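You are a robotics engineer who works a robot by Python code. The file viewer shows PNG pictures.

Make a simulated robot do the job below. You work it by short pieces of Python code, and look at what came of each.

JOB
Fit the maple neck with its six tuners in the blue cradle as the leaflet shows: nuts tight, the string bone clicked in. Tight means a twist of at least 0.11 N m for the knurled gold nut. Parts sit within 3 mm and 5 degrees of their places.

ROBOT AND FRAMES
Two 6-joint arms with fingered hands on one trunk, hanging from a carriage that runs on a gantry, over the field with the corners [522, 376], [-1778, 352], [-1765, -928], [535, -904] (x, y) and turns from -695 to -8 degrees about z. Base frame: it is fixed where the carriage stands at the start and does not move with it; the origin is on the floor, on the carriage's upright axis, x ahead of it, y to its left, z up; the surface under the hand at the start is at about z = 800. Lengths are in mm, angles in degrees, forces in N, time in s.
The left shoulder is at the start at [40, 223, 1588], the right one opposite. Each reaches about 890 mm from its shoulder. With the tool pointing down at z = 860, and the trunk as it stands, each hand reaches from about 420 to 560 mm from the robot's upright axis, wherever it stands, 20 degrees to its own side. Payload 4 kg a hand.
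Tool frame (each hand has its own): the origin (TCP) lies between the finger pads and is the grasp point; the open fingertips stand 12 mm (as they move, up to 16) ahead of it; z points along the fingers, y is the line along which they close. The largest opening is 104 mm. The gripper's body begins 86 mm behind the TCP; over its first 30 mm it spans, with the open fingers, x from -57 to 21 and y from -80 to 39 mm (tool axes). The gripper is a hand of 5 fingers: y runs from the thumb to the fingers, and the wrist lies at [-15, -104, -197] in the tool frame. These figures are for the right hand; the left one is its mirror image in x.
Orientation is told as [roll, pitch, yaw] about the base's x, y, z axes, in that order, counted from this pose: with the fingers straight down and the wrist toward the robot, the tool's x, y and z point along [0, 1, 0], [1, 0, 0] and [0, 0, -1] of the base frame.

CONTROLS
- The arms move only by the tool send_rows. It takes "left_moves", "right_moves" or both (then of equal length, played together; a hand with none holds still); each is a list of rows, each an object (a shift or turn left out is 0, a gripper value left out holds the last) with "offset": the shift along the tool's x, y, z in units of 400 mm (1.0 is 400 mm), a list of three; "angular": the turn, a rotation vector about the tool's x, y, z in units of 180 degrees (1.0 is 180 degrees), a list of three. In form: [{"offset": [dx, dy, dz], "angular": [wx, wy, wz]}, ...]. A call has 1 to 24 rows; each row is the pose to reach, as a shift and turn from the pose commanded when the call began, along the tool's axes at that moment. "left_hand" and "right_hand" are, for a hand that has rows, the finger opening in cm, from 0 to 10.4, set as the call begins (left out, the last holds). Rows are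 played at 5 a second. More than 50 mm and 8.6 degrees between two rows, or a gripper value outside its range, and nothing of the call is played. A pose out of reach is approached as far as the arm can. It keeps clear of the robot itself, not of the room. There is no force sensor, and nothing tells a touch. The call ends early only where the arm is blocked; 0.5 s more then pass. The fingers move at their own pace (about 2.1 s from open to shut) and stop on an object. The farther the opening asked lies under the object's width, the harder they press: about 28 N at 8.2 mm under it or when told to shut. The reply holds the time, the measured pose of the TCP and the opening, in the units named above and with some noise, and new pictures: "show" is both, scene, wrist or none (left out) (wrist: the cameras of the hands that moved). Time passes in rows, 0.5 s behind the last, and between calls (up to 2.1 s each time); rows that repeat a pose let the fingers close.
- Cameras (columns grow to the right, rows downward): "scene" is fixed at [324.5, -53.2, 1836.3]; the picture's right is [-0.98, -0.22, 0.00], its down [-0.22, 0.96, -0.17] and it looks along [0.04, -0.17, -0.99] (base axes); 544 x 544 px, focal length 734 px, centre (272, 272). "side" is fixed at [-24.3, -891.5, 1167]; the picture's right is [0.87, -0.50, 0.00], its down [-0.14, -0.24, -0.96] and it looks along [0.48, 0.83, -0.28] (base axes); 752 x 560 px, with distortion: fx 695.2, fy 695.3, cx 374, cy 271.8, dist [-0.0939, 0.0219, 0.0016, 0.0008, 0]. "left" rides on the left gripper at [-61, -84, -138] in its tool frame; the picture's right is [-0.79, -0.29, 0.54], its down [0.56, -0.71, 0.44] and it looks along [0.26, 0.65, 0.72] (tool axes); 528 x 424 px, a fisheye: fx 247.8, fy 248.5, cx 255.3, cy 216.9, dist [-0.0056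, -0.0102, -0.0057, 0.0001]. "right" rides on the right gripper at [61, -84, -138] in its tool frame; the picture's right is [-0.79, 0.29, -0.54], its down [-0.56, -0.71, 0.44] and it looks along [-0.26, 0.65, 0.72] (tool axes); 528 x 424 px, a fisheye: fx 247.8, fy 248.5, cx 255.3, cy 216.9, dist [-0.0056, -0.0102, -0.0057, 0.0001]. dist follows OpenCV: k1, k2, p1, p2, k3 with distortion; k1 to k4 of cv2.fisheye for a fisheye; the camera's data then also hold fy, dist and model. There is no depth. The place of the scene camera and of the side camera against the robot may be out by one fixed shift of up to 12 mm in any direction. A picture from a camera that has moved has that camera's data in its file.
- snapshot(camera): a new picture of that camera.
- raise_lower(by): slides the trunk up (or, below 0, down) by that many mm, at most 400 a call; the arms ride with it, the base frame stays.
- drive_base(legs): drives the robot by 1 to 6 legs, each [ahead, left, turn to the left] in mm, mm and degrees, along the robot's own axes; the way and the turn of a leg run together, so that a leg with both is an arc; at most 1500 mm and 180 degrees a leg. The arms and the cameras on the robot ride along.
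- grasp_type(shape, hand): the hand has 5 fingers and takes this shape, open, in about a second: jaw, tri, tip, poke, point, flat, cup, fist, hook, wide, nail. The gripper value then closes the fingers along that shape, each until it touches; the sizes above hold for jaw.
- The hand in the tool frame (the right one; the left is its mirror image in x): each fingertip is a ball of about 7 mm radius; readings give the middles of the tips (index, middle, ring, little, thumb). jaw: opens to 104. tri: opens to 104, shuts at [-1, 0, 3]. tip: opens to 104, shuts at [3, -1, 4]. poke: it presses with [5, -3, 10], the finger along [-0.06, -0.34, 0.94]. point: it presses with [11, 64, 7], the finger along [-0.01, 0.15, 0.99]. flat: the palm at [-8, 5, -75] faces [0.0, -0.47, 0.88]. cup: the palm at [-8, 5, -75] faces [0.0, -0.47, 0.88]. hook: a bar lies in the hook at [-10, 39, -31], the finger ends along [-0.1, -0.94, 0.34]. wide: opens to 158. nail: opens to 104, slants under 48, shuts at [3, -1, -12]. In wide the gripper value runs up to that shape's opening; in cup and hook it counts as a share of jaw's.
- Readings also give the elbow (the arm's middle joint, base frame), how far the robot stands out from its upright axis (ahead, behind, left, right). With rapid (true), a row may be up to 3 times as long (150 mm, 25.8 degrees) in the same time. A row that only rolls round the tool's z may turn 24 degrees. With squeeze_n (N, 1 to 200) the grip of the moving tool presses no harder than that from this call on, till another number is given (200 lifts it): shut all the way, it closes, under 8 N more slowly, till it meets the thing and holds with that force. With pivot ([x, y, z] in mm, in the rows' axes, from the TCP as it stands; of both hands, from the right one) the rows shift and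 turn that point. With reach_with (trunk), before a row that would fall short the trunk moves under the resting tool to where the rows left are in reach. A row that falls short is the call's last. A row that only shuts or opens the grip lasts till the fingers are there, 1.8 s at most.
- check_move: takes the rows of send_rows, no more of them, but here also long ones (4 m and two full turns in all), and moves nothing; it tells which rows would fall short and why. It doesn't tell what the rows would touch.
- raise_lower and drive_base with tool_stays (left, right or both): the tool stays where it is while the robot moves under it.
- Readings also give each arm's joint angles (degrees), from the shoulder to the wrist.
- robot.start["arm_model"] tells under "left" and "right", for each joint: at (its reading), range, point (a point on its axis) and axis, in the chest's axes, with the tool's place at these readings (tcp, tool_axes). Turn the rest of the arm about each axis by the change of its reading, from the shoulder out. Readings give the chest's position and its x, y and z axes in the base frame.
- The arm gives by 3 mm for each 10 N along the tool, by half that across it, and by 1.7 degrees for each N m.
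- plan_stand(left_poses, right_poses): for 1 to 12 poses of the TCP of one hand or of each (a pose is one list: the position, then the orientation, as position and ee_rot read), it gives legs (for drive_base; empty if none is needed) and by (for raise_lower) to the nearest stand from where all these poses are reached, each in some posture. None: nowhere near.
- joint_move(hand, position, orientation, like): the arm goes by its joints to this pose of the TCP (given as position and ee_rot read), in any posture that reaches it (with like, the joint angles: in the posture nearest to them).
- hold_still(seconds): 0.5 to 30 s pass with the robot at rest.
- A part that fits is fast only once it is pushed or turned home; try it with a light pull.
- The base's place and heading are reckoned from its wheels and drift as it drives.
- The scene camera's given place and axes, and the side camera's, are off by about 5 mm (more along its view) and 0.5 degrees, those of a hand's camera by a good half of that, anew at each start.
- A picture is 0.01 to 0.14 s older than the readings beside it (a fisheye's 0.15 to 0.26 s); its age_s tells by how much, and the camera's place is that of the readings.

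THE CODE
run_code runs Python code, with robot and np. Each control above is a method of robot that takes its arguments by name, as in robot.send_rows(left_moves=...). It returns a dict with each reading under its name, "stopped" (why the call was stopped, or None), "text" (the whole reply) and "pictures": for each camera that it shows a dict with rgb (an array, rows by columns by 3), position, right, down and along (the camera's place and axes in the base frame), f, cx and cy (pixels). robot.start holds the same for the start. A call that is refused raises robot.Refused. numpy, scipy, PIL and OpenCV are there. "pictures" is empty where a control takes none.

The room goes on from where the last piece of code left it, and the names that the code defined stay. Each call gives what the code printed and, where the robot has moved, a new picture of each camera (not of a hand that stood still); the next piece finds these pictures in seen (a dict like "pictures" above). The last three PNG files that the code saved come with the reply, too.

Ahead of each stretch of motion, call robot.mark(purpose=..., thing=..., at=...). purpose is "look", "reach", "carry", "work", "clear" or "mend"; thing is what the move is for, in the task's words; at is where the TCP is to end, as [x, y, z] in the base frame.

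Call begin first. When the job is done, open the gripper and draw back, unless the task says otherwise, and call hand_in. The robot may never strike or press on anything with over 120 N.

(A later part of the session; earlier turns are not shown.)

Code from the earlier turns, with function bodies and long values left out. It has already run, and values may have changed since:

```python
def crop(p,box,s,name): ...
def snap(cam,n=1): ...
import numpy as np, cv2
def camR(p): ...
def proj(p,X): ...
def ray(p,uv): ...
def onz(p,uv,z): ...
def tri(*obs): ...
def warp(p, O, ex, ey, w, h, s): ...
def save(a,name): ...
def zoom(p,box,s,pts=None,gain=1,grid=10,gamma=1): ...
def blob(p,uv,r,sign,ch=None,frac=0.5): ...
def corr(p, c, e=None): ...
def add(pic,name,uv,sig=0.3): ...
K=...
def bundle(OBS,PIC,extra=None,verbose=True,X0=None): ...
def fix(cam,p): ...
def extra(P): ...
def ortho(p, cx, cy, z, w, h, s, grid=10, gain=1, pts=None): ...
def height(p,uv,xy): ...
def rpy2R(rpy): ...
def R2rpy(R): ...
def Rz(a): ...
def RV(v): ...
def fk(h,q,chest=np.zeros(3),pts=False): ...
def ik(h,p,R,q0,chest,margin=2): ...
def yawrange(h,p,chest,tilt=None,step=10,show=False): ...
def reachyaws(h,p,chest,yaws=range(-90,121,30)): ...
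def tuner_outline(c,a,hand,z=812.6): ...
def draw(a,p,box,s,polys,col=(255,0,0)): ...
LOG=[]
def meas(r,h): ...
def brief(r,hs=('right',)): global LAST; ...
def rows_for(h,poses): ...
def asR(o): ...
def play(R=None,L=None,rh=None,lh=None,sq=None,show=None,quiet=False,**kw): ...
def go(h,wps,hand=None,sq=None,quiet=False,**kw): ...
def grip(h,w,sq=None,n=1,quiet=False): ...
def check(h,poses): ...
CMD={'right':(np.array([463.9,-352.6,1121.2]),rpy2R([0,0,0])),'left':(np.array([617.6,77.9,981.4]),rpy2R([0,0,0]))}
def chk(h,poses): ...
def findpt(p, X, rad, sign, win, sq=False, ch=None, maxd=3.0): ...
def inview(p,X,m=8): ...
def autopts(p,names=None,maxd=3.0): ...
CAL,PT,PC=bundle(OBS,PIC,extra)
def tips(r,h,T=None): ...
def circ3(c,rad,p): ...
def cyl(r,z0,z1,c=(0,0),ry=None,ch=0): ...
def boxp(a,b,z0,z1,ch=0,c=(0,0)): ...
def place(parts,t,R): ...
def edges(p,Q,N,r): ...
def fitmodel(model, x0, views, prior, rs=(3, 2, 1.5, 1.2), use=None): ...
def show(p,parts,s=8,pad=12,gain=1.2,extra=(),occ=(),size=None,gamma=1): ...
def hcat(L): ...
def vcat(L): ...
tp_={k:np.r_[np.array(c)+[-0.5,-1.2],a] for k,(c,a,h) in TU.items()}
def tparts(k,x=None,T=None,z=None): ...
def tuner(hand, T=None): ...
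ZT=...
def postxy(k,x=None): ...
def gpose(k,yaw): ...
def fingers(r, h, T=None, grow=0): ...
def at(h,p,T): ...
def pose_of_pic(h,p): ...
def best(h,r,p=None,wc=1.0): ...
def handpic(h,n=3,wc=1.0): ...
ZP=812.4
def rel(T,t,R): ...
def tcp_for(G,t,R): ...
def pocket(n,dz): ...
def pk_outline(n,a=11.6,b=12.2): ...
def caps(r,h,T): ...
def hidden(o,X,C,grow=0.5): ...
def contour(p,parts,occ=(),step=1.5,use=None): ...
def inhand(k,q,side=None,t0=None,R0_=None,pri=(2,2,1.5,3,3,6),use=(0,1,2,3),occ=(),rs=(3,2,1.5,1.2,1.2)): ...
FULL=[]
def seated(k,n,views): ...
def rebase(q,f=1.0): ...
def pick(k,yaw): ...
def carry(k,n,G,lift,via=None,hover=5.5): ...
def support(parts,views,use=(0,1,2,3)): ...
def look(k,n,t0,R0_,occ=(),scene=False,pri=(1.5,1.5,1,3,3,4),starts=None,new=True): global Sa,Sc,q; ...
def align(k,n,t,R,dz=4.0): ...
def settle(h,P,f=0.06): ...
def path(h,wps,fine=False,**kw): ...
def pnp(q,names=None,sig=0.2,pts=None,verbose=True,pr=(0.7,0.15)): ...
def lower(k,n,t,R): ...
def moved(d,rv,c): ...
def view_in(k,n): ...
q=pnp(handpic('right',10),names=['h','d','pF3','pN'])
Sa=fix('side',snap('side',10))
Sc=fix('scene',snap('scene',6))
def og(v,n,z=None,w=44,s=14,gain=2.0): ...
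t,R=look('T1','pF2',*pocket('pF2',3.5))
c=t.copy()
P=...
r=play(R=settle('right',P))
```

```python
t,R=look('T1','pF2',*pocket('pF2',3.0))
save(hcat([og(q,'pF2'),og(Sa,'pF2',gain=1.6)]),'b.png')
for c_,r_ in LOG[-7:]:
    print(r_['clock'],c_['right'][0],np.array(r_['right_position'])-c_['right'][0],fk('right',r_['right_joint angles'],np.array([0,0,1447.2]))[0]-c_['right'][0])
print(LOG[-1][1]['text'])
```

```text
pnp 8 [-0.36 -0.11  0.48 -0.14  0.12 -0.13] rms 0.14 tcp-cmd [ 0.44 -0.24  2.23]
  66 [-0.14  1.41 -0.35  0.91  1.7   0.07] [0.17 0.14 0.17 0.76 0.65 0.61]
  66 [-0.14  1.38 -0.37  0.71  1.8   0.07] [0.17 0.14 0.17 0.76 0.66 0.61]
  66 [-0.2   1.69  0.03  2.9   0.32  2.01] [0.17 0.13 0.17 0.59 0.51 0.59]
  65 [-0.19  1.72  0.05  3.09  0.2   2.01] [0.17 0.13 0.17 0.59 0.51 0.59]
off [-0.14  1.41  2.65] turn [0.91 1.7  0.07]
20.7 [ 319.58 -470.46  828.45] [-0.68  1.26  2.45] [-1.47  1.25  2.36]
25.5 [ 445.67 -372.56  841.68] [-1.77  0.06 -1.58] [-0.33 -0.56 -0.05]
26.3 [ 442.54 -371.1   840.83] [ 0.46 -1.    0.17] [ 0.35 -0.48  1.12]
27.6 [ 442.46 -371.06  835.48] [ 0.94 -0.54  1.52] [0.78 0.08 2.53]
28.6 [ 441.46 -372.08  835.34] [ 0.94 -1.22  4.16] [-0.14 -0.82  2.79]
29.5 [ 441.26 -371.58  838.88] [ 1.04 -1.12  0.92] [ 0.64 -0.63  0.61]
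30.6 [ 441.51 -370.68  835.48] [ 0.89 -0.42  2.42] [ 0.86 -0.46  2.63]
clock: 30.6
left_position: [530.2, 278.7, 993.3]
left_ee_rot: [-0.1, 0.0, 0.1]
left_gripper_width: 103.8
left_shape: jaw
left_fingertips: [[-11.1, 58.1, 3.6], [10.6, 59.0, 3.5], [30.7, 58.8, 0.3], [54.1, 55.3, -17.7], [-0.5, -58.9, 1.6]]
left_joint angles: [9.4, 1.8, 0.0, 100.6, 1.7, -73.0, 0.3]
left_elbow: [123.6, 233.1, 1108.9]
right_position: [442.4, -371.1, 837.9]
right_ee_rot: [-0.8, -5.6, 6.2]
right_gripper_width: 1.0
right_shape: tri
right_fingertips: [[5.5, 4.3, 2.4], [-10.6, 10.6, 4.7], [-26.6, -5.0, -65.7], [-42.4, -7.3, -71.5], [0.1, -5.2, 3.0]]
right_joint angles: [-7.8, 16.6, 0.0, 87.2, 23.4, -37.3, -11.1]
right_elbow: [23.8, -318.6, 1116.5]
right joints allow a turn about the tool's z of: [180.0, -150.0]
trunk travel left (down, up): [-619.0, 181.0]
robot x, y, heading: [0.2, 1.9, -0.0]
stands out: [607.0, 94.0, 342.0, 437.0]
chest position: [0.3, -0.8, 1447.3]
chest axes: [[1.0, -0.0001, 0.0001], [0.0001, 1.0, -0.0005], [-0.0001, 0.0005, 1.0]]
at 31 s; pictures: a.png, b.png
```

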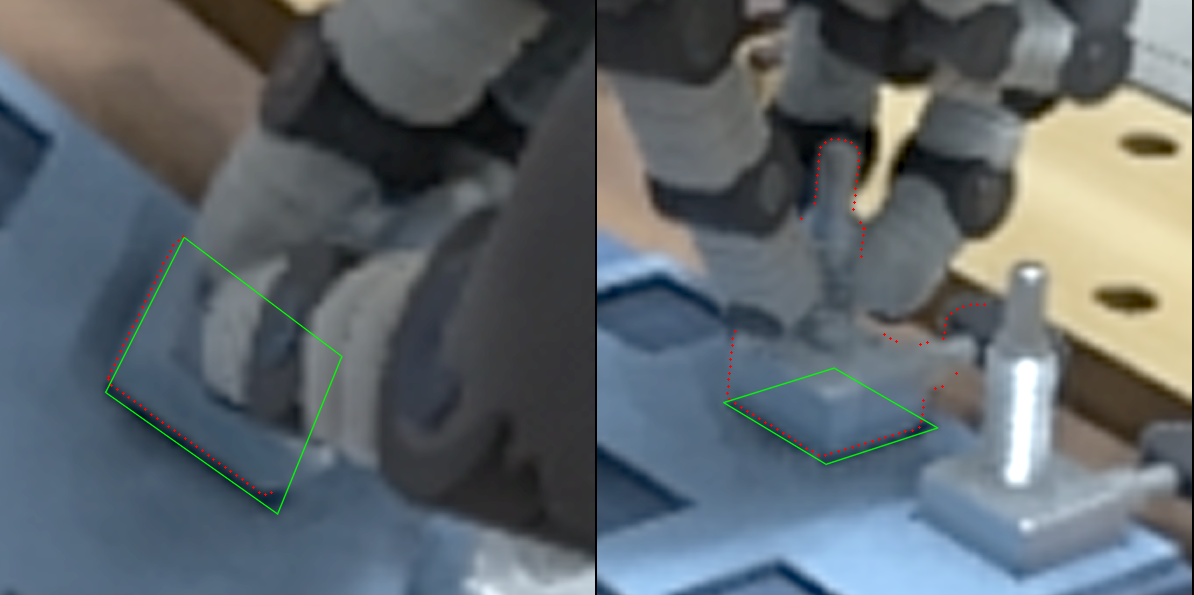

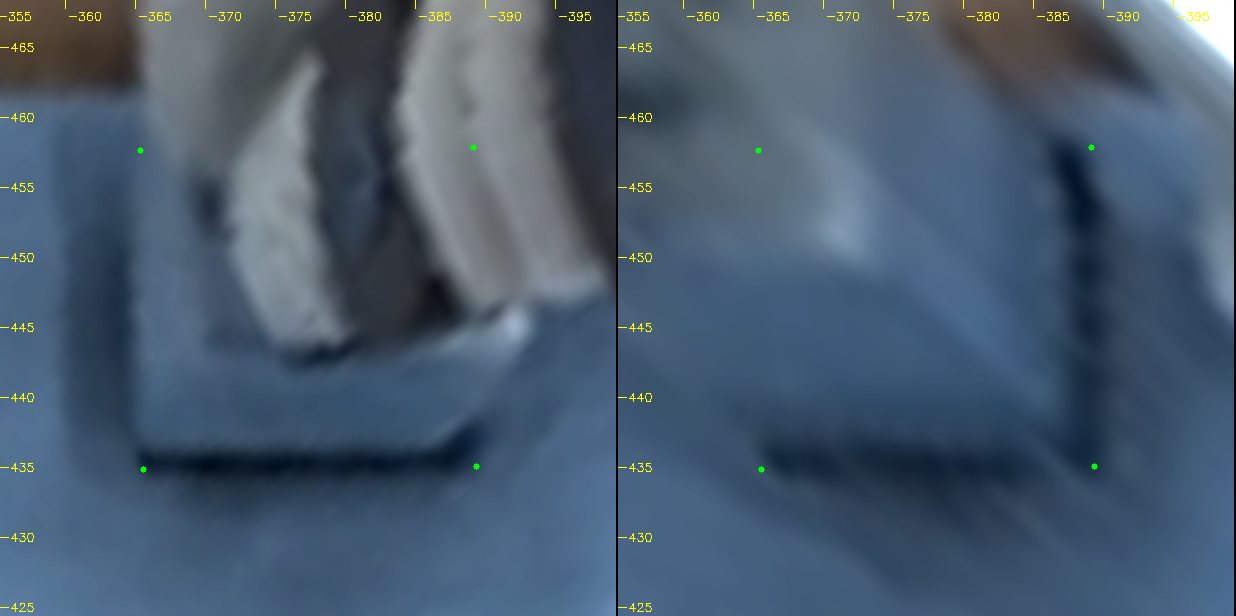

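```python
c=t.copy()
P=[moved([0,0,2.6],[0,0,0],c),moved([-0.1,-0.8,3.4],[0,0,0],c)]
r=play(R=P)
def still(s=0.5):
    global LAST
    LAST=robot.hold_still(seconds=s); return LAST
brief(still())
t,R=look('T1','pF2',*pocket('pF2',3.5))
save(hcat([og(q,'pF2'),og(Sa,'pF2',gain=1.6)]),'b.png')
```

```text
t 31.4 stopped None chest [0.2, -0.4, 1447.1]
  right [ 440.8 -371.8  839.2] [-0.9, -5.4, 6.2] w 1.0 | meas-cmd [-0.61 -0.32  0.32] [-0.26 -0.13 -0.12] q [-8.0, 16.9, 0.0, 87.8, 23.6, -37.8, -10.8]
t 31.9 stopped None chest [0.2, -0.4, 1447.1]
  right [ 441.  -371.9  839.5] [-0.9, -5.4, 6.2] w 1.0 | meas-cmd [-0.41 -0.42  0.62] [-0.26 -0.13 -0.12] q [-8.0, 16.9, 0.0, 87.8, 23.6, -37.8, -10.8]
pnp 8 [-0.57  0.71  0.32 -0.19  0.24 -0.28] rms 0.35 tcp-cmd [-0.53  0.24  0.91]
  74 [-0.8   0.11  0.28 -0.92  1.27 -0.43] [0.16 0.12 0.15 0.68 0.58 0.54]
  73 [-0.75  0.12  0.29 -0.81  0.99 -0.49] [0.16 0.12 0.15 0.68 0.56 0.54]
  73 [-0.78  0.13  0.31 -0.64  1.   -0.47] [0.16 0.12 0.15 0.69 0.58 0.55]
  68 [-0.77  0.42  0.65  1.66 -0.91  0.99] [0.17 0.12 0.16 0.63 0.5  0.52]
off [-0.8   0.11  3.78] turn [-0.92  1.27 -0.43]
at 32 s; pictures: scene, side, a.png, b.png
```

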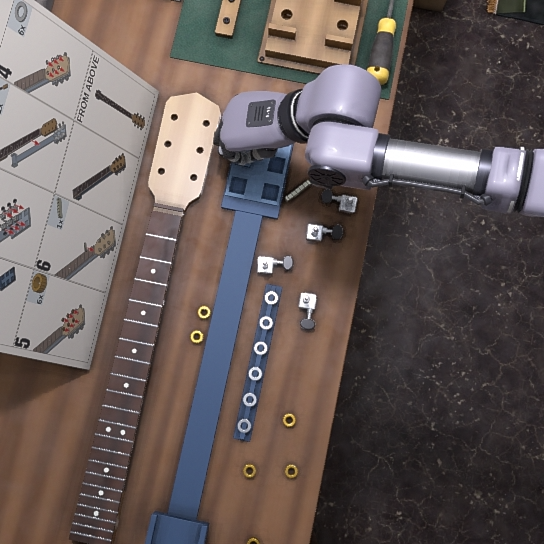

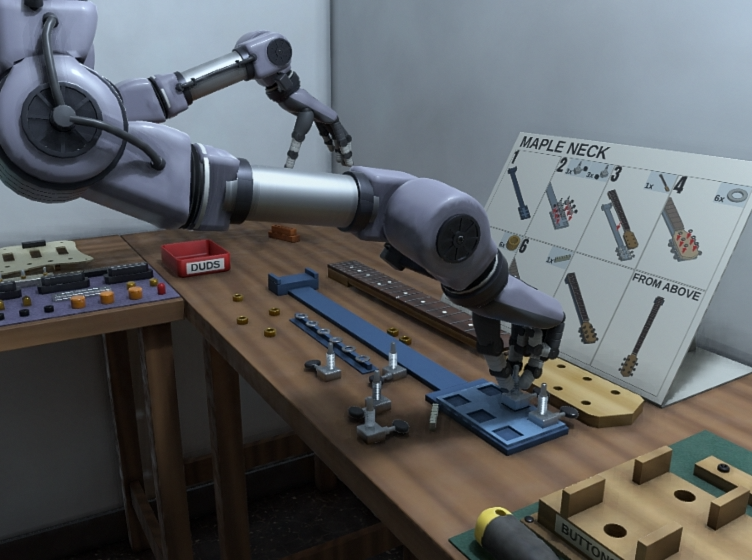

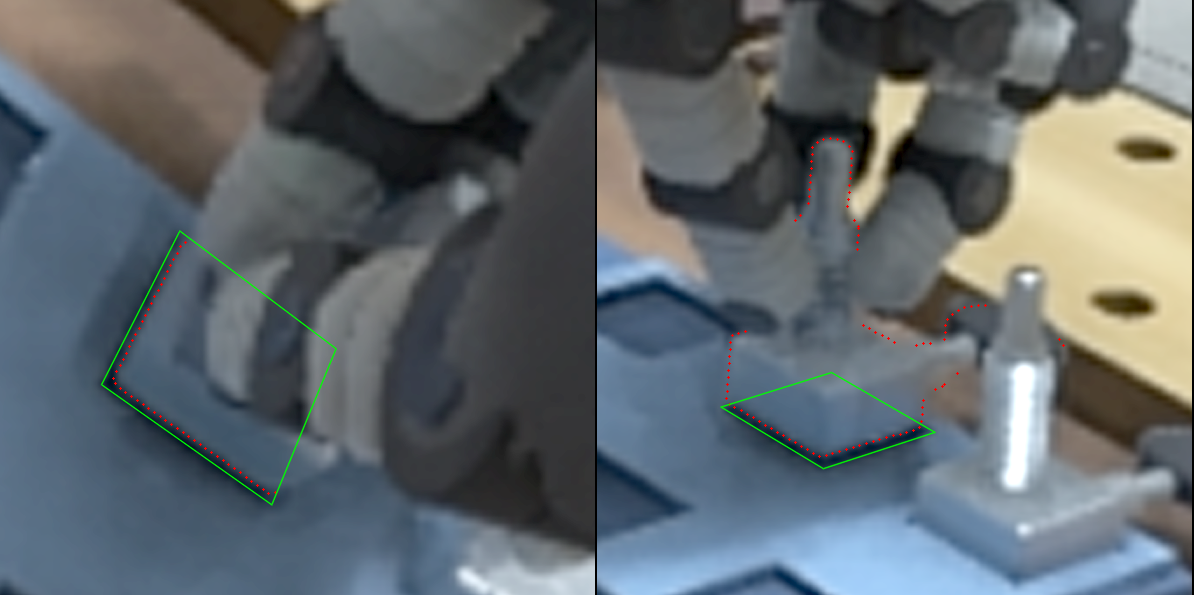

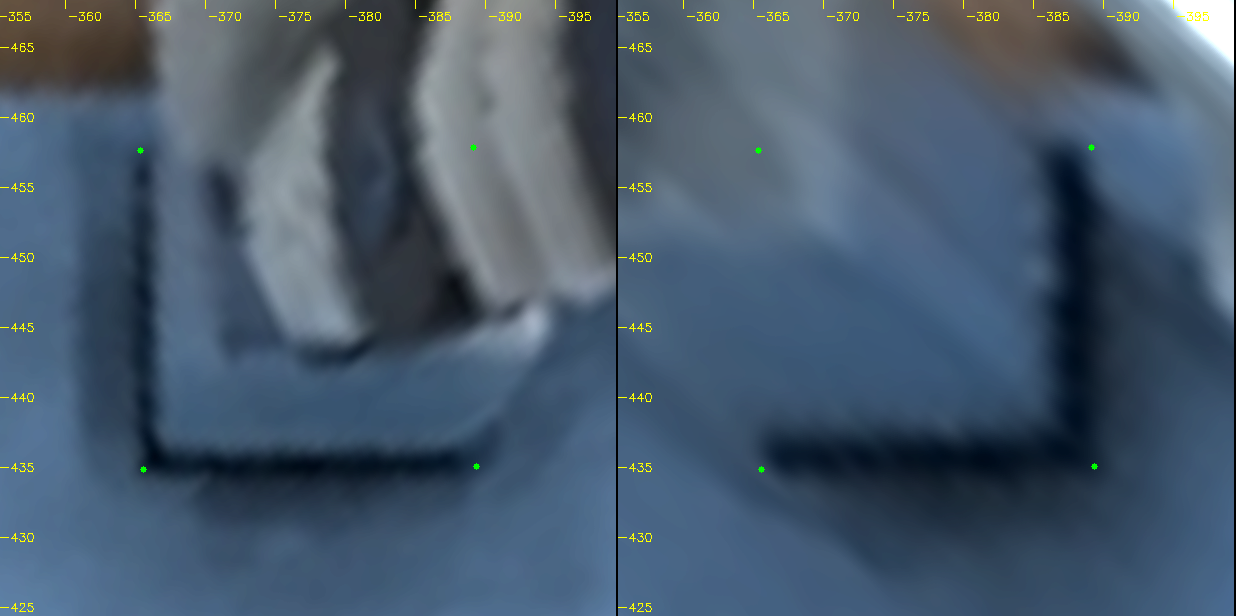

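```python
c=t.copy()
P=[moved([0.15,-0.2,-0.8],[0,0,0],c),moved([0.15,-0.2,-2.3],[0,0,0],c),moved([0.15,-0.2,-4.0],[0,0,0],c)]
r=play(R=P); brief(still())
view_in('T1','pF2')
```

```text
t 32.8 stopped None chest [0.1, -0.5, 1447.2]
  right [ 442.5 -372.3  835. ] [-0.9, -5.5, 6.2] w 1.0 | meas-cmd [ 0.94 -0.62  0.12] [-0.25 -0.23 -0.12] q [-7.6, 16.7, 0.0, 86.6, 23.9, -37.1, -11.4]
t 33.3 stopped None chest [0.2, -0.5, 1447.2]
  right [ 442.4 -372.3  835. ] [-0.9, -5.5, 6.2] w 1.0 | meas-cmd [ 0.84 -0.62  0.12] [-0.25 -0.23 -0.12] q [-7.6, 16.7, 0.0, 86.7, 23.8, -37.1, -11.4]
pnp 6 [ 0.36 -0.24 -0.83 -0.05  0.   -0.04] rms 0.06 tcp-cmd [ 0.99 -0.33 -0.58]
at 33 s; pictures: scene, right, side, a.png
```

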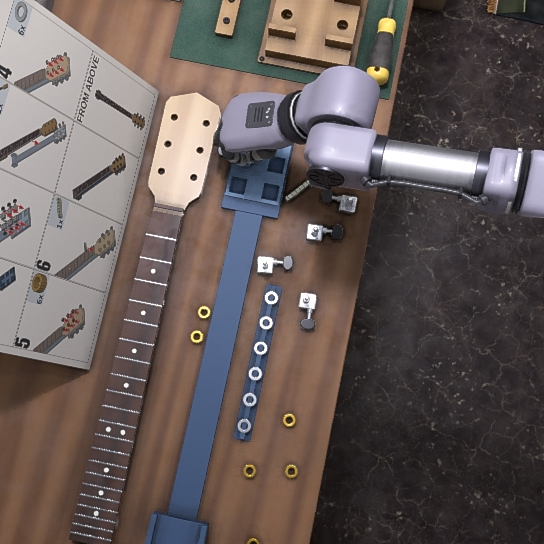

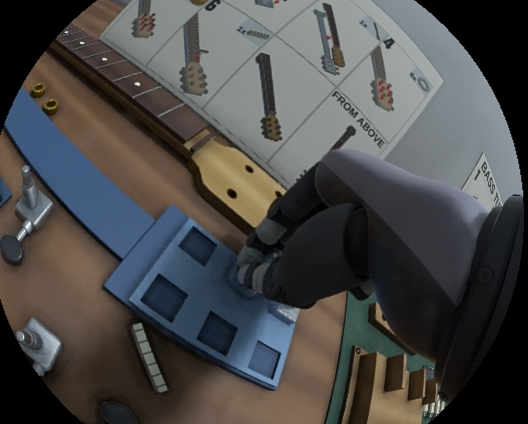

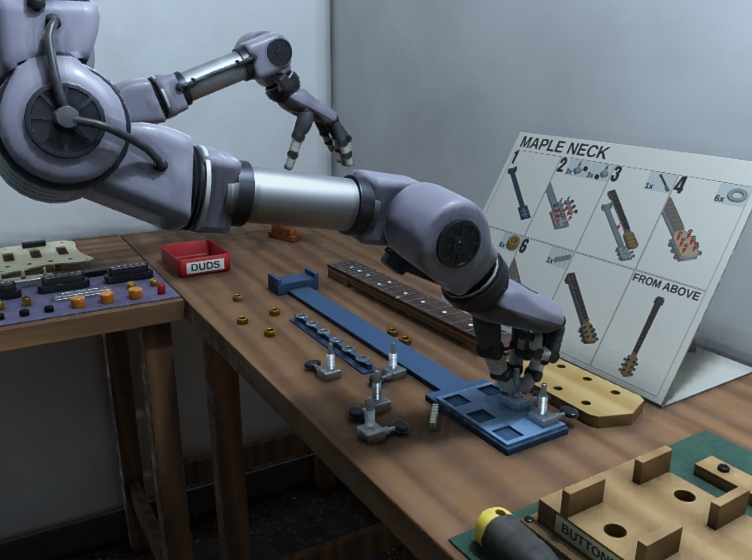

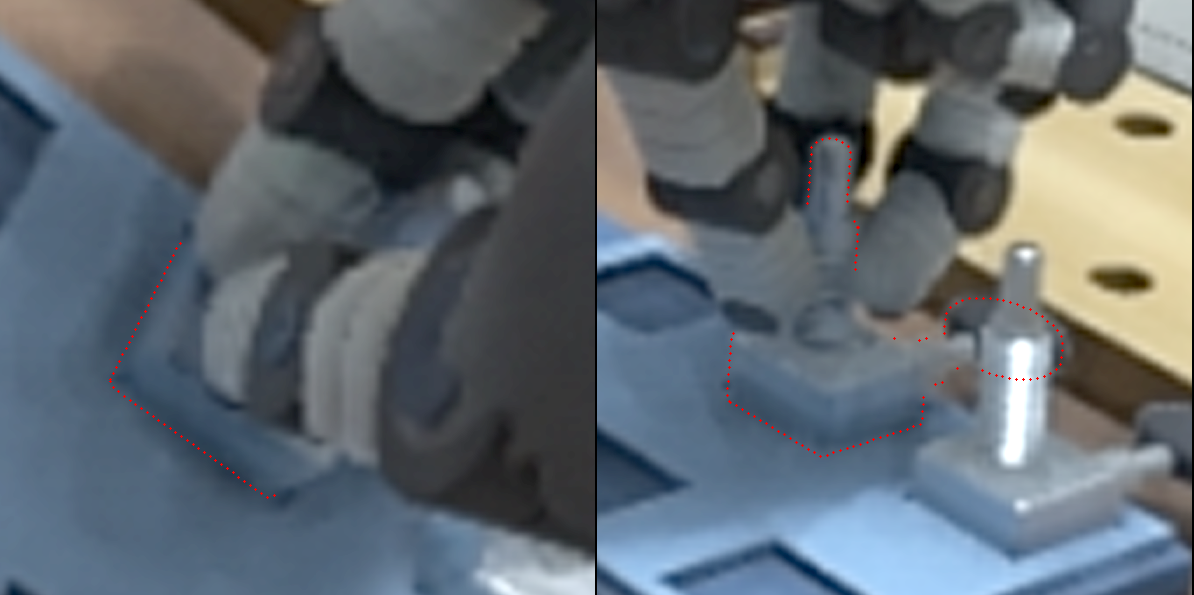

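```python
def release_and_go(k,yaw,via=None,rise=45):
    g=gpose(k,yaw); p0,Rc=CMD['right']; y0=R2rpy(Rc)[2]
    P=path('right',[(p0+[0,0,rise],[0,0,y0],22)]+(via or [])+[(g+[0,0,52],yaw,40),(g+[0,0,36],yaw,16)])
    c=chk('right',(P+[(g+[0,0,15],asR(yaw)),(g,asR(yaw))])[-24:]); assert c.startswith('every'),c
    robot.mark(purpose='clear',thing='tuner',at=(p0+[0,0,rise]).tolist())
    grip('right',26,sq=10,quiet=True)
    robot.mark(purpose='reach',thing='tuner',at=g.tolist())
    r=play(R=settle('right',P))
    global q,Sa,Sc
    q=pnp(handpic('right'),names=['h','d']+[p for p in K if p not in FULL]); Sa=fix('side',snap('side',4)); Sc=fix('scene',snap('scene',3))
    F=caps(r,'right',q['T'])
    x,s_,e=fitmodel(lambda x:tparts(k,x),tp_[k],[(q,F)],[1,1,2],use=[0,1,2,3]); print(k,x,x-tp_[k],s_)
    return x,show(q,tparts(k,x),5,size=80,gamma=0.8,occ=F)
FULL.append('pF2')
x,im=release_and_go('T3',0)
A=seated('T1','pF2',[Sa,Sc,q]); save(hcat(A+[im]),'a.png')
```

```text
t 37.0 stopped None chest [0.2, -0.3, 1447.2]
  right [ 284.2 -339.5  864.6] [0.1, -0.1, 0.3] w 27.4 | meas-cmd [ 0.08 -0.93  0.15] [ 0.1 -0.1  0.3] q [-34.1, 15.5, 0.0, 111.6, 7.9, -39.9, 8.4]
pnp 12 [-0.35  0.17  0.27 -0.06 -0.12 -0.03] rms 0.18 tcp-cmd [-0.1  -0.62 -0.07]
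T3 [ 284.46 -343.1     0.02] [-0.14  0.26 -1.18] [0.09 0.12 0.3 ]
seated T1 [-0.92 -0.77  0.63  1.77 -0.85  1.06] [0.26 0.61 0.28 1.03 0.54 1.02] 0.63
at 37 s; pictures: scene, right, side, a.png
```

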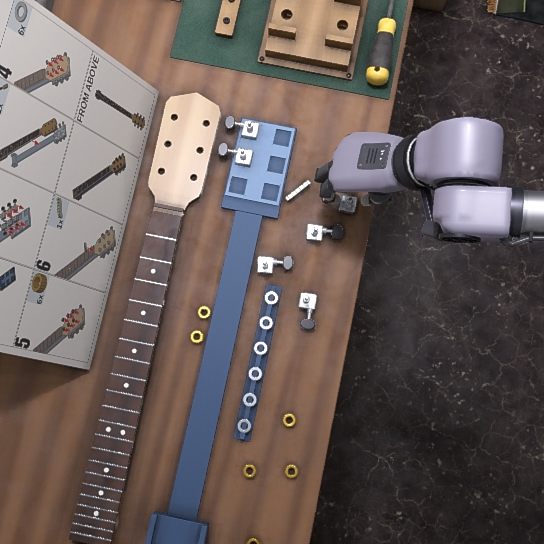

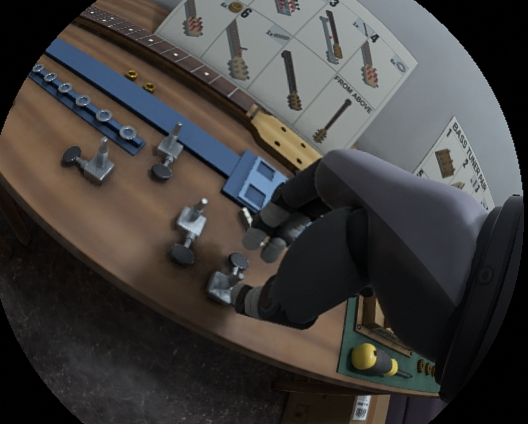

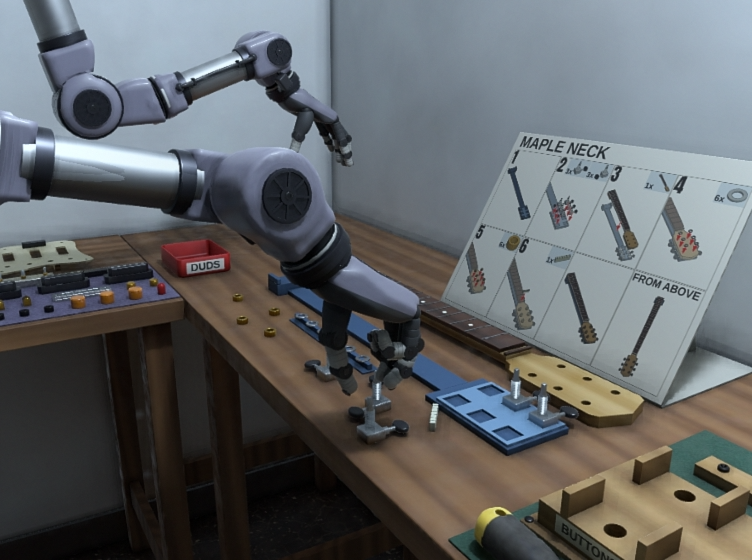

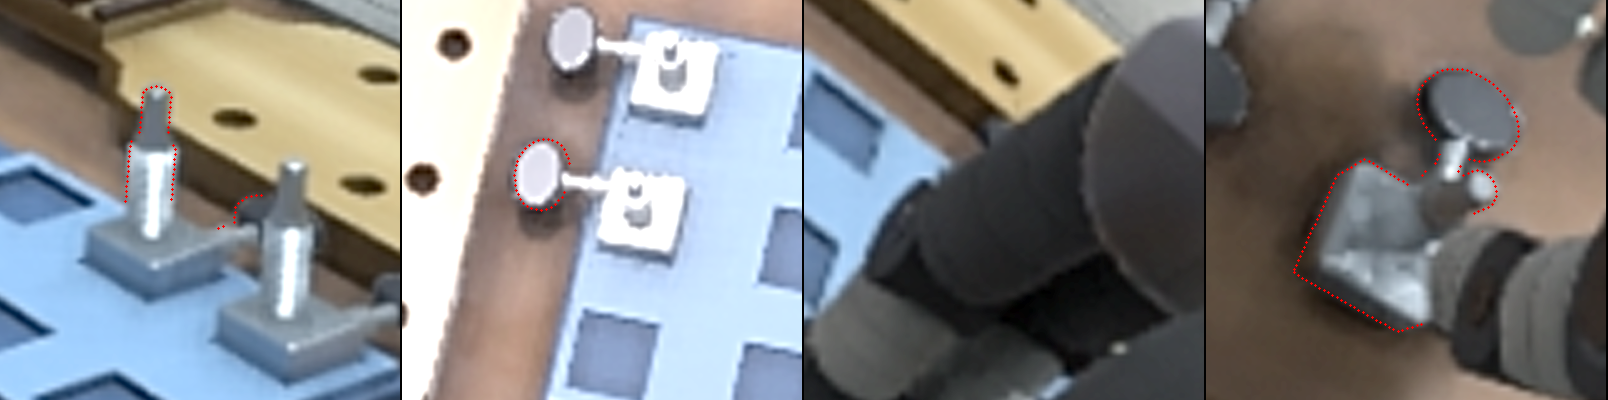

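```python
tp_['T3']=(x+tp_['T3'])/2
def pick(k,yaw,turn,shift):
    g=gpose(k,yaw); robot.mark(purpose='reach',thing='tuner',at=g.tolist())
    go('right',[(g,yaw,15)],quiet=True)
    r=grip('right',0,sq=10); print(r['right_fingertips'])
    Rk=Rz(tp_[k][2]); M=RV(Rz(yaw)@np.array(turn,float)); t0=np.r_[tp_[k][:2],ZT]; c=np.r_[postxy(k),ZT+23]
    return rel(CMD['right'],c+M@(t0-c)+Rz(yaw)@np.array(shift,float),M@Rk)
def carry(k,n,G,lift,via=None,hover=6.5):
    Tg=tcp_for(G,*pocket(n,hover)); p0,Rc=CMD['right']
    robot.mark(purpose='carry',thing='tuner',at=tcp_for(G,*pocket(n,0))[0].tolist())
    top=np.r_[Tg[0][:2],p0[2]+lift]
    P=path('right',[(p0+[0,0,lift],Rc,22)]+(via or [])+[(top,Tg[1],40),(Tg[0],Tg[1],14)])
    c=chk('right',P[:24]); assert c.startswith('every'),c
    play(R=P,quiet=True); r=still(); brief(r); print(r['right_fingertips'])
    t,R=look(k,n,*pocket(n,hover),pri=(2,2,1.5,3,3,5))
    save(hcat([og(q,n),og(Sa,n,gain=1.6)]),'b.png'); return t,R
def align(k,n,t,R,dz=4.2):
    G=rel(CMD['right'],t,R); Tg=tcp_for(G,*pocket(n,dz))
    go('right',[(Tg[0],Tg[1],8)],w=4,quiet=True); brief(still())
    t,R=look(k,n,*pocket(n,dz),starts=[[0,0,0],[2,2,0],[-2,2,0],[2,-2,0],[-2,-2,0]])
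    save(hcat([og(q,n),og(Sa,n,gain=1.6)]),'b.png'); return t,R
rebase(q,0.8)
G=pick('T3',0,[1.2,5,-5],[1.3,-0.8,-0.5]); print(G[0])
t,R=carry('T3','pF3',G,32)
```

```text
t 40.2 stopped None chest [0.2, -0.4, 1447.2]
  right [ 281.6 -339.   828.8] [0.1, -0.1, 0.3] w 3.5 | meas-cmd [-2.47 -0.57  0.35] [ 0.1 -0.1  0.3] q [-31.9, 13.4, 0.0, 104.2, 8.6, -35.0, 5.3]
[[6.0, 6.9, 3.8], [-10.1, 6.2, 4.1], [-26.0, -6.8, -59.3], [-42.1, -9.2, -65.4], [0.3, -8.7, 2.2]]
[-5.04 -0.42 27.27]
t 42.8 stopped None chest [0.2, -0.4, 1447.2]
  right [ 442.8 -329.4  842.4] [-1.5, -4.7, 4.9] w 0.5 | meas-cmd [-0.71  0.4  -0.57] [-0.1   0.23 -0.17] q [-8.0, 9.7, 0.0, 90.0, 13.0, -40.3, -7.1]
[[6.0, 6.9, 3.8], [-10.2, 4.8, 3.7], [-26.2, -3.5, -65.7], [-43.5, -6.6, -70.9], [0.0, -9.2, 2.9]]
pnp 6 [-0.2   0.33 -2.17  0.09 -0.04 -0.04] rms 0.09 tcp-cmd [-0.2   0.98 -2.59]
  62 [-1.12  2.84 -1.55  0.33 -1.69  7.27] [0.16 0.14 0.16 0.6  0.47 0.62]
  62 [-1.12  2.82 -1.56  0.14 -1.61  7.33] [0.16 0.14 0.16 0.61 0.48 0.63]
  62 [-1.13  2.8  -1.56 -0.06 -1.43  7.34] [0.16 0.14 0.16 0.62 0.49 0.63]
  54 [-1.74  2.4  -2.18 -1.33  6.14  6.6 ] [0.18 0.15 0.18 0.73 0.58 0.79]
off [-1.12  2.84  4.95] turn [ 0.33 -1.69  7.27]
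at 43 s; pictures: scene, right, side, a.png, b.png
```

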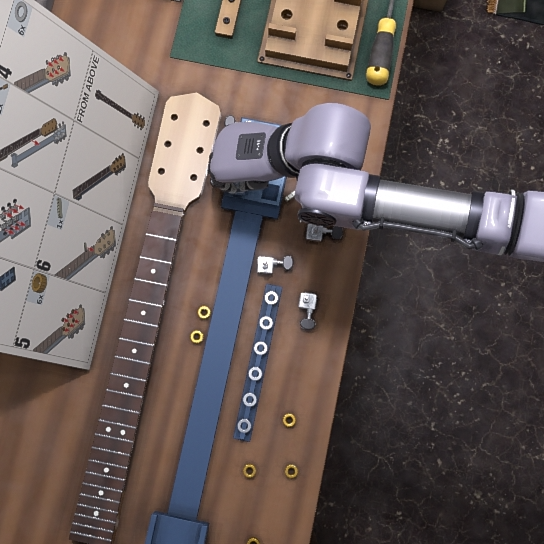

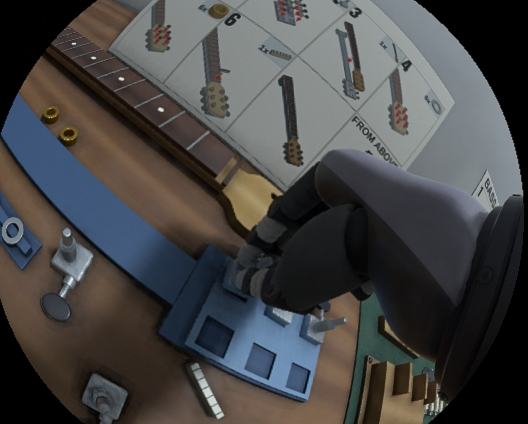

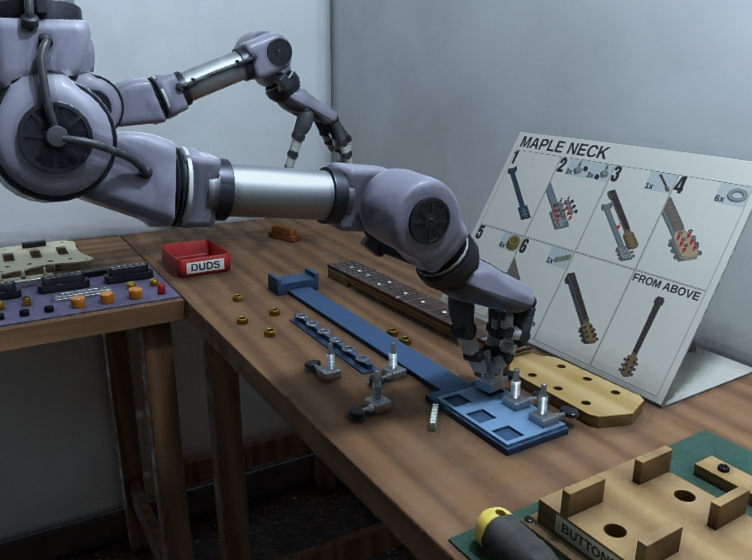

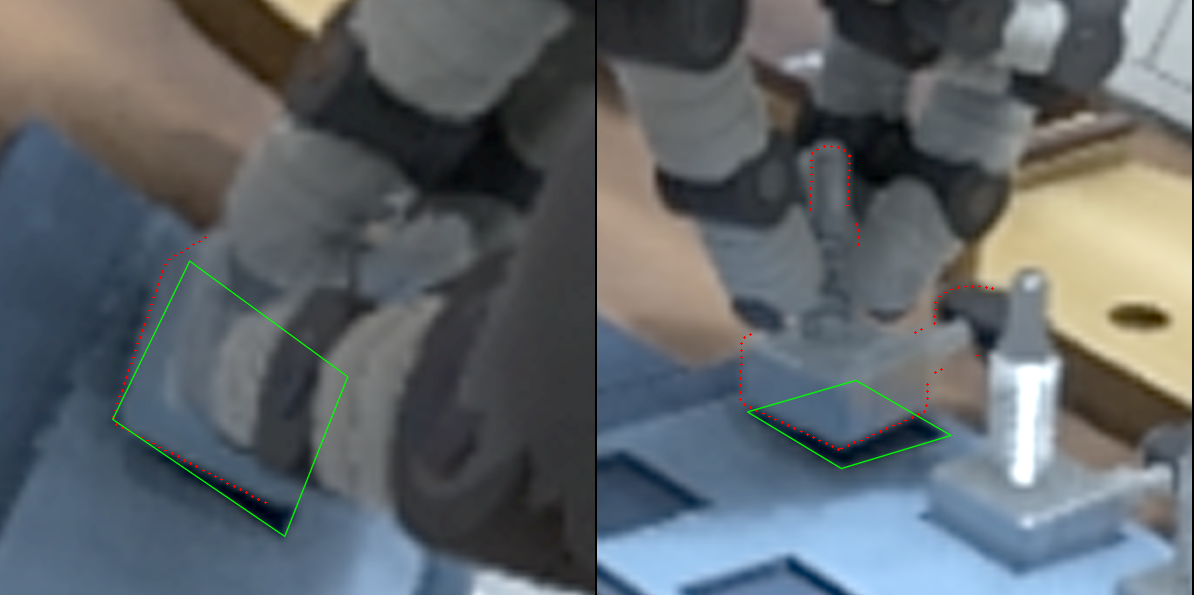

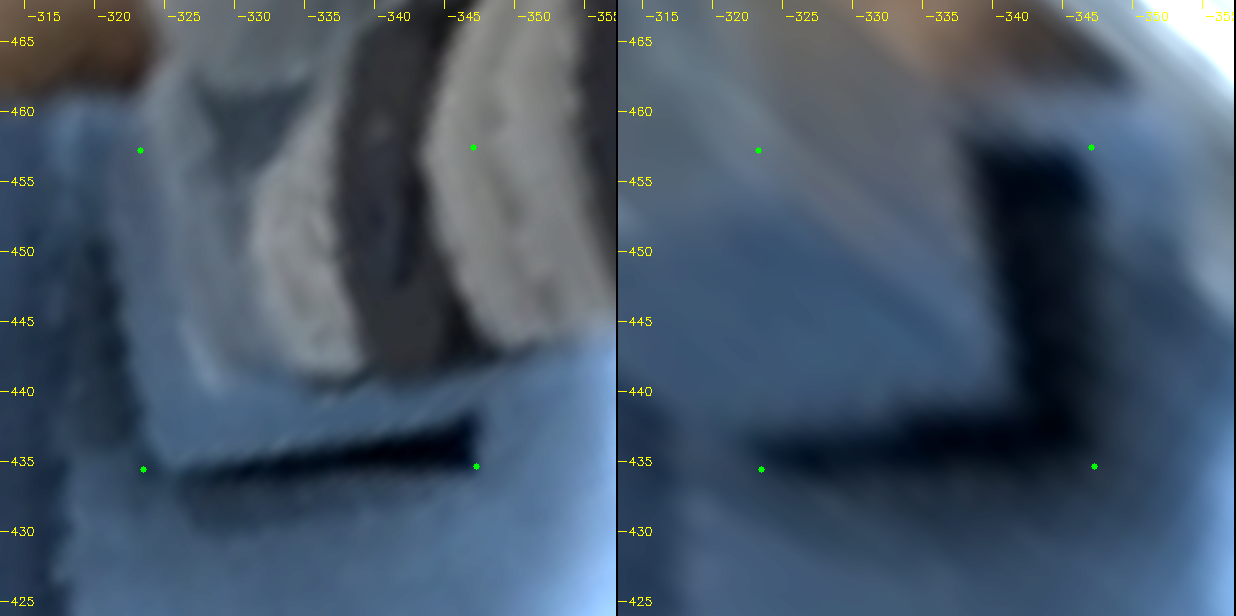

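```python
ARCH=[]
_hp=handpic
def handpic(h,n=3,wc=1.0):
    q=_hp(h,n,wc); ARCH.append(q); return q
t,R=align('T3','pF3',t,R,dz=4.2)
```

```text
t 44.3 stopped None chest [0.2, -0.4, 1447.2]
  right [ 446.9 -332.1  844.1] [-1.7, -3.5, -1.8] w 0.5 | meas-cmd [1.07 0.28 1.88] [-0.   -0.26  0.38] q [-7.0, 7.8, 0.0, 88.6, 4.0, -41.2, 3.2]
pnp 8 [ 0.06  0.55 -1.53  0.05 -0.05  0.03] rms 1.00 tcp-cmd [ 0.65  0.77 -1.12]
  75 [ 1.24 -0.44  0.42 -3.12  1.78  1.19] [0.14 0.13 0.15 0.79 0.6  0.56]
  74 [ 1.29 -0.4   0.45 -2.65  1.38  1.19] [0.14 0.13 0.15 0.8  0.6  0.56]
  73 [ 1.28 -0.36  0.49 -2.52  1.25  1.01] [0.14 0.13 0.15 0.79 0.58 0.55]
  73 [ 1.25 -0.36  0.49 -2.58  1.46  0.97] [0.14 0.13 0.15 0.79 0.59 0.55]
off [ 1.24 -0.44  4.62] turn [-3.12  1.78  1.19]
at 44 s; pictures: scene, right, side, a.png, b.png
```

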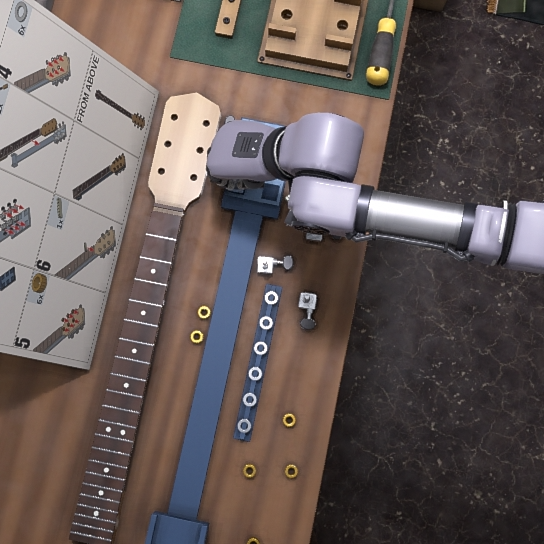

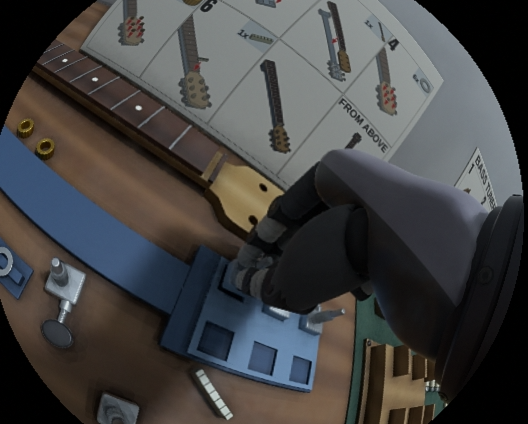

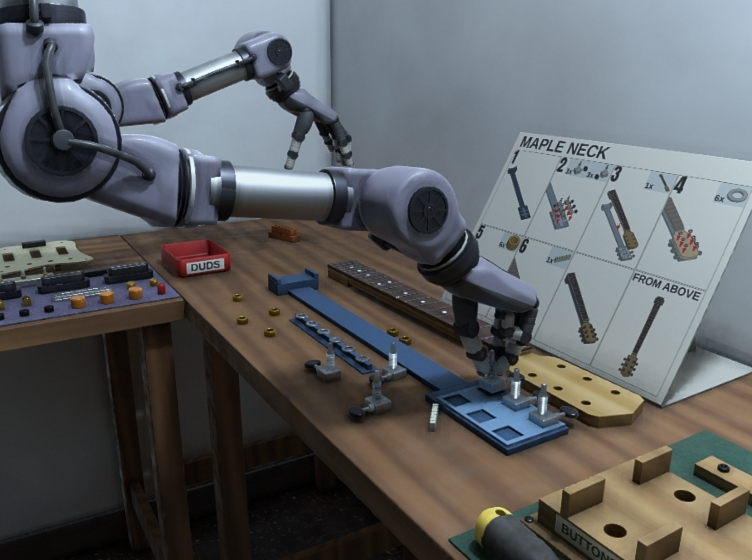

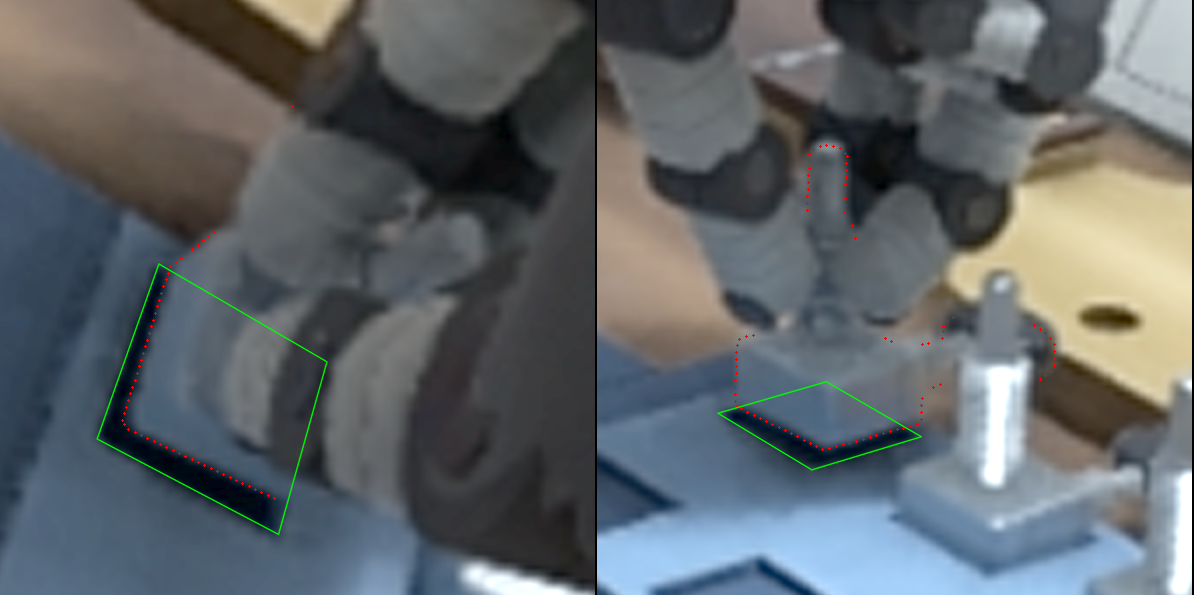

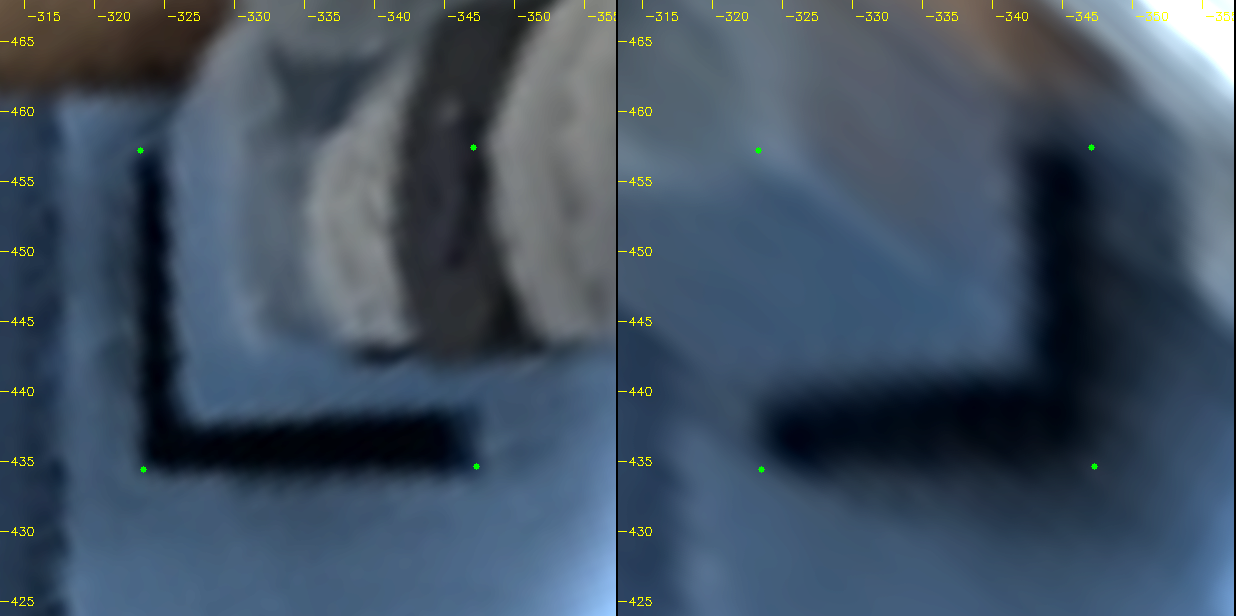

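```python
c=t.copy(); rv=[2,-1,-1.8]; d=np.array([-1.0,0.45,0])
P=[moved(d*0.8+[0,0,-0.3],np.array(rv)*0.8,c),moved(d+[0,0,-0.8],rv,c),moved(d+[0,0,-1.4],rv,c),moved(d+[0,0,-3],rv,c),moved(d+[0,0,-4.9],rv,c)]
r=play(R=P); brief(still())
view_in('T3','pF3')
```

```text
t 45.6 stopped None chest [0.3, -0.4, 1447.2]
  right [ 444.  -332.2  839. ] [0.3, -4.3, -3.9] w 0.7 | meas-cmd [-0.43  0.67  1.6 ] [-0.06 -0.17  0.21] q [-7.6, 8.2, 0.0, 88.0, 4.8, -39.2, 5.6]
t 46.1 stopped None chest [0.3, -0.5, 1447.2]
  right [ 443.6 -332.4  838.7] [0.3, -4.3, -3.9] w 2.1 | meas-cmd [-0.83  0.47  1.3 ] [-0.06 -0.17  0.21] q [-7.6, 8.2, 0.0, 88.0, 4.8, -39.2, 5.5]
pnp 8 [ 0.37  0.46 -0.77  0.01 -0.06  0.04] rms 0.06 tcp-cmd [0.14 0.51 0.1 ]
at 46 s; pictures: scene, right, side, a.png
```

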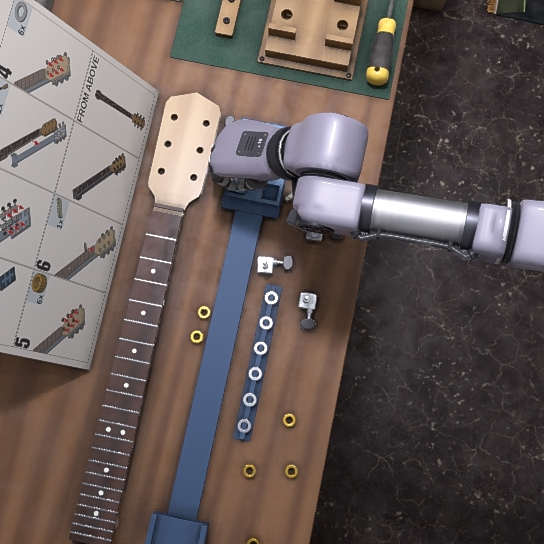

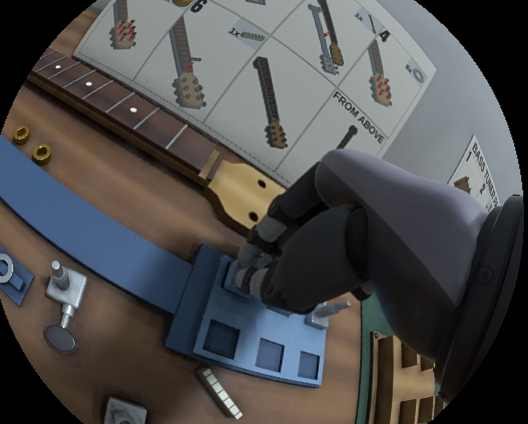

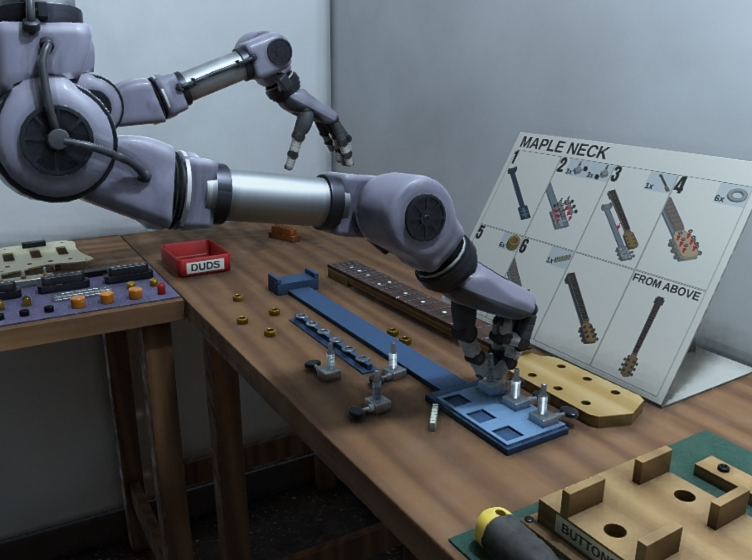

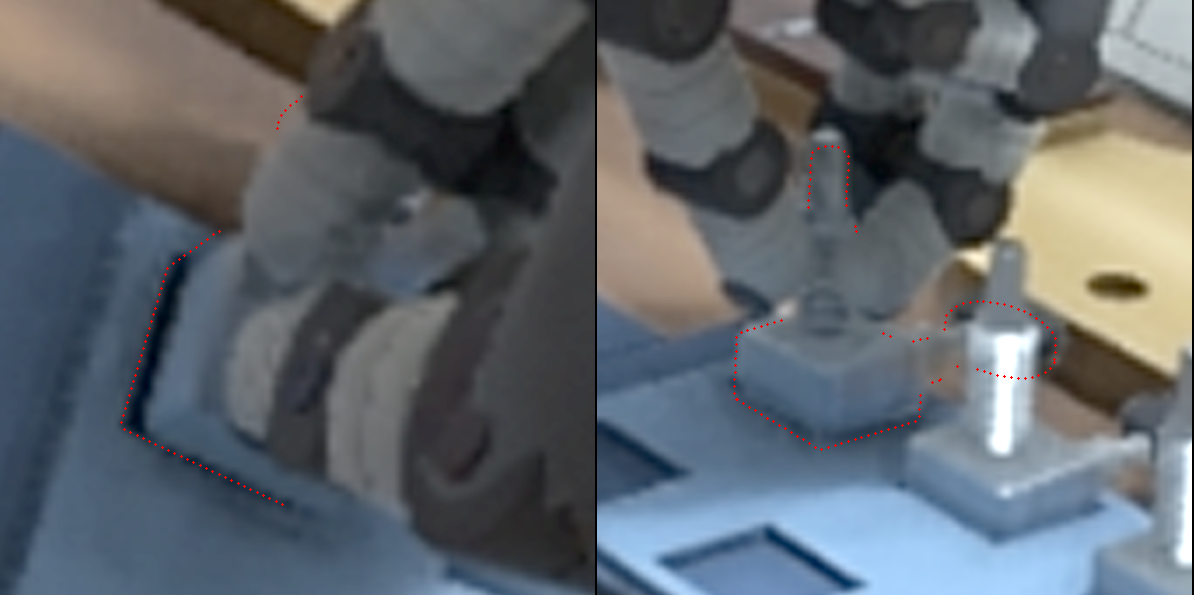

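```python
t,R=look('T3','pF3',*pocket('pF3',3.0))
save(hcat([og(q,'pF3'),og(Sa,'pF3',gain=1.6)]),'b.png')
```

```text
pnp 8 [ 0.37  0.46 -0.76  0.01 -0.06  0.04] rms 0.06 tcp-cmd [0.14 0.51 0.1 ]
  65 [-0.35 -0.34 -1.45 -4.34  3.14 -0.86] [0.17 0.13 0.17 0.81 0.62 0.64]
  64 [-0.44 -0.38 -1.48 -4.96  3.85 -1.07] [0.16 0.12 0.15 0.75 0.6  0.62]
  64 [-0.38 -0.35 -1.44 -4.53  3.31 -1.15] [0.16 0.12 0.16 0.76 0.58 0.6 ]
  63 [-0.54 -1.27 -0.26 -1.35 -0.28 -0.81] [0.15 0.14 0.17 0.8  0.53 0.65]
off [-0.35 -0.34  1.55] turn [-4.34  3.14 -0.86]
at 46 s; pictures: a.png, b.png
```

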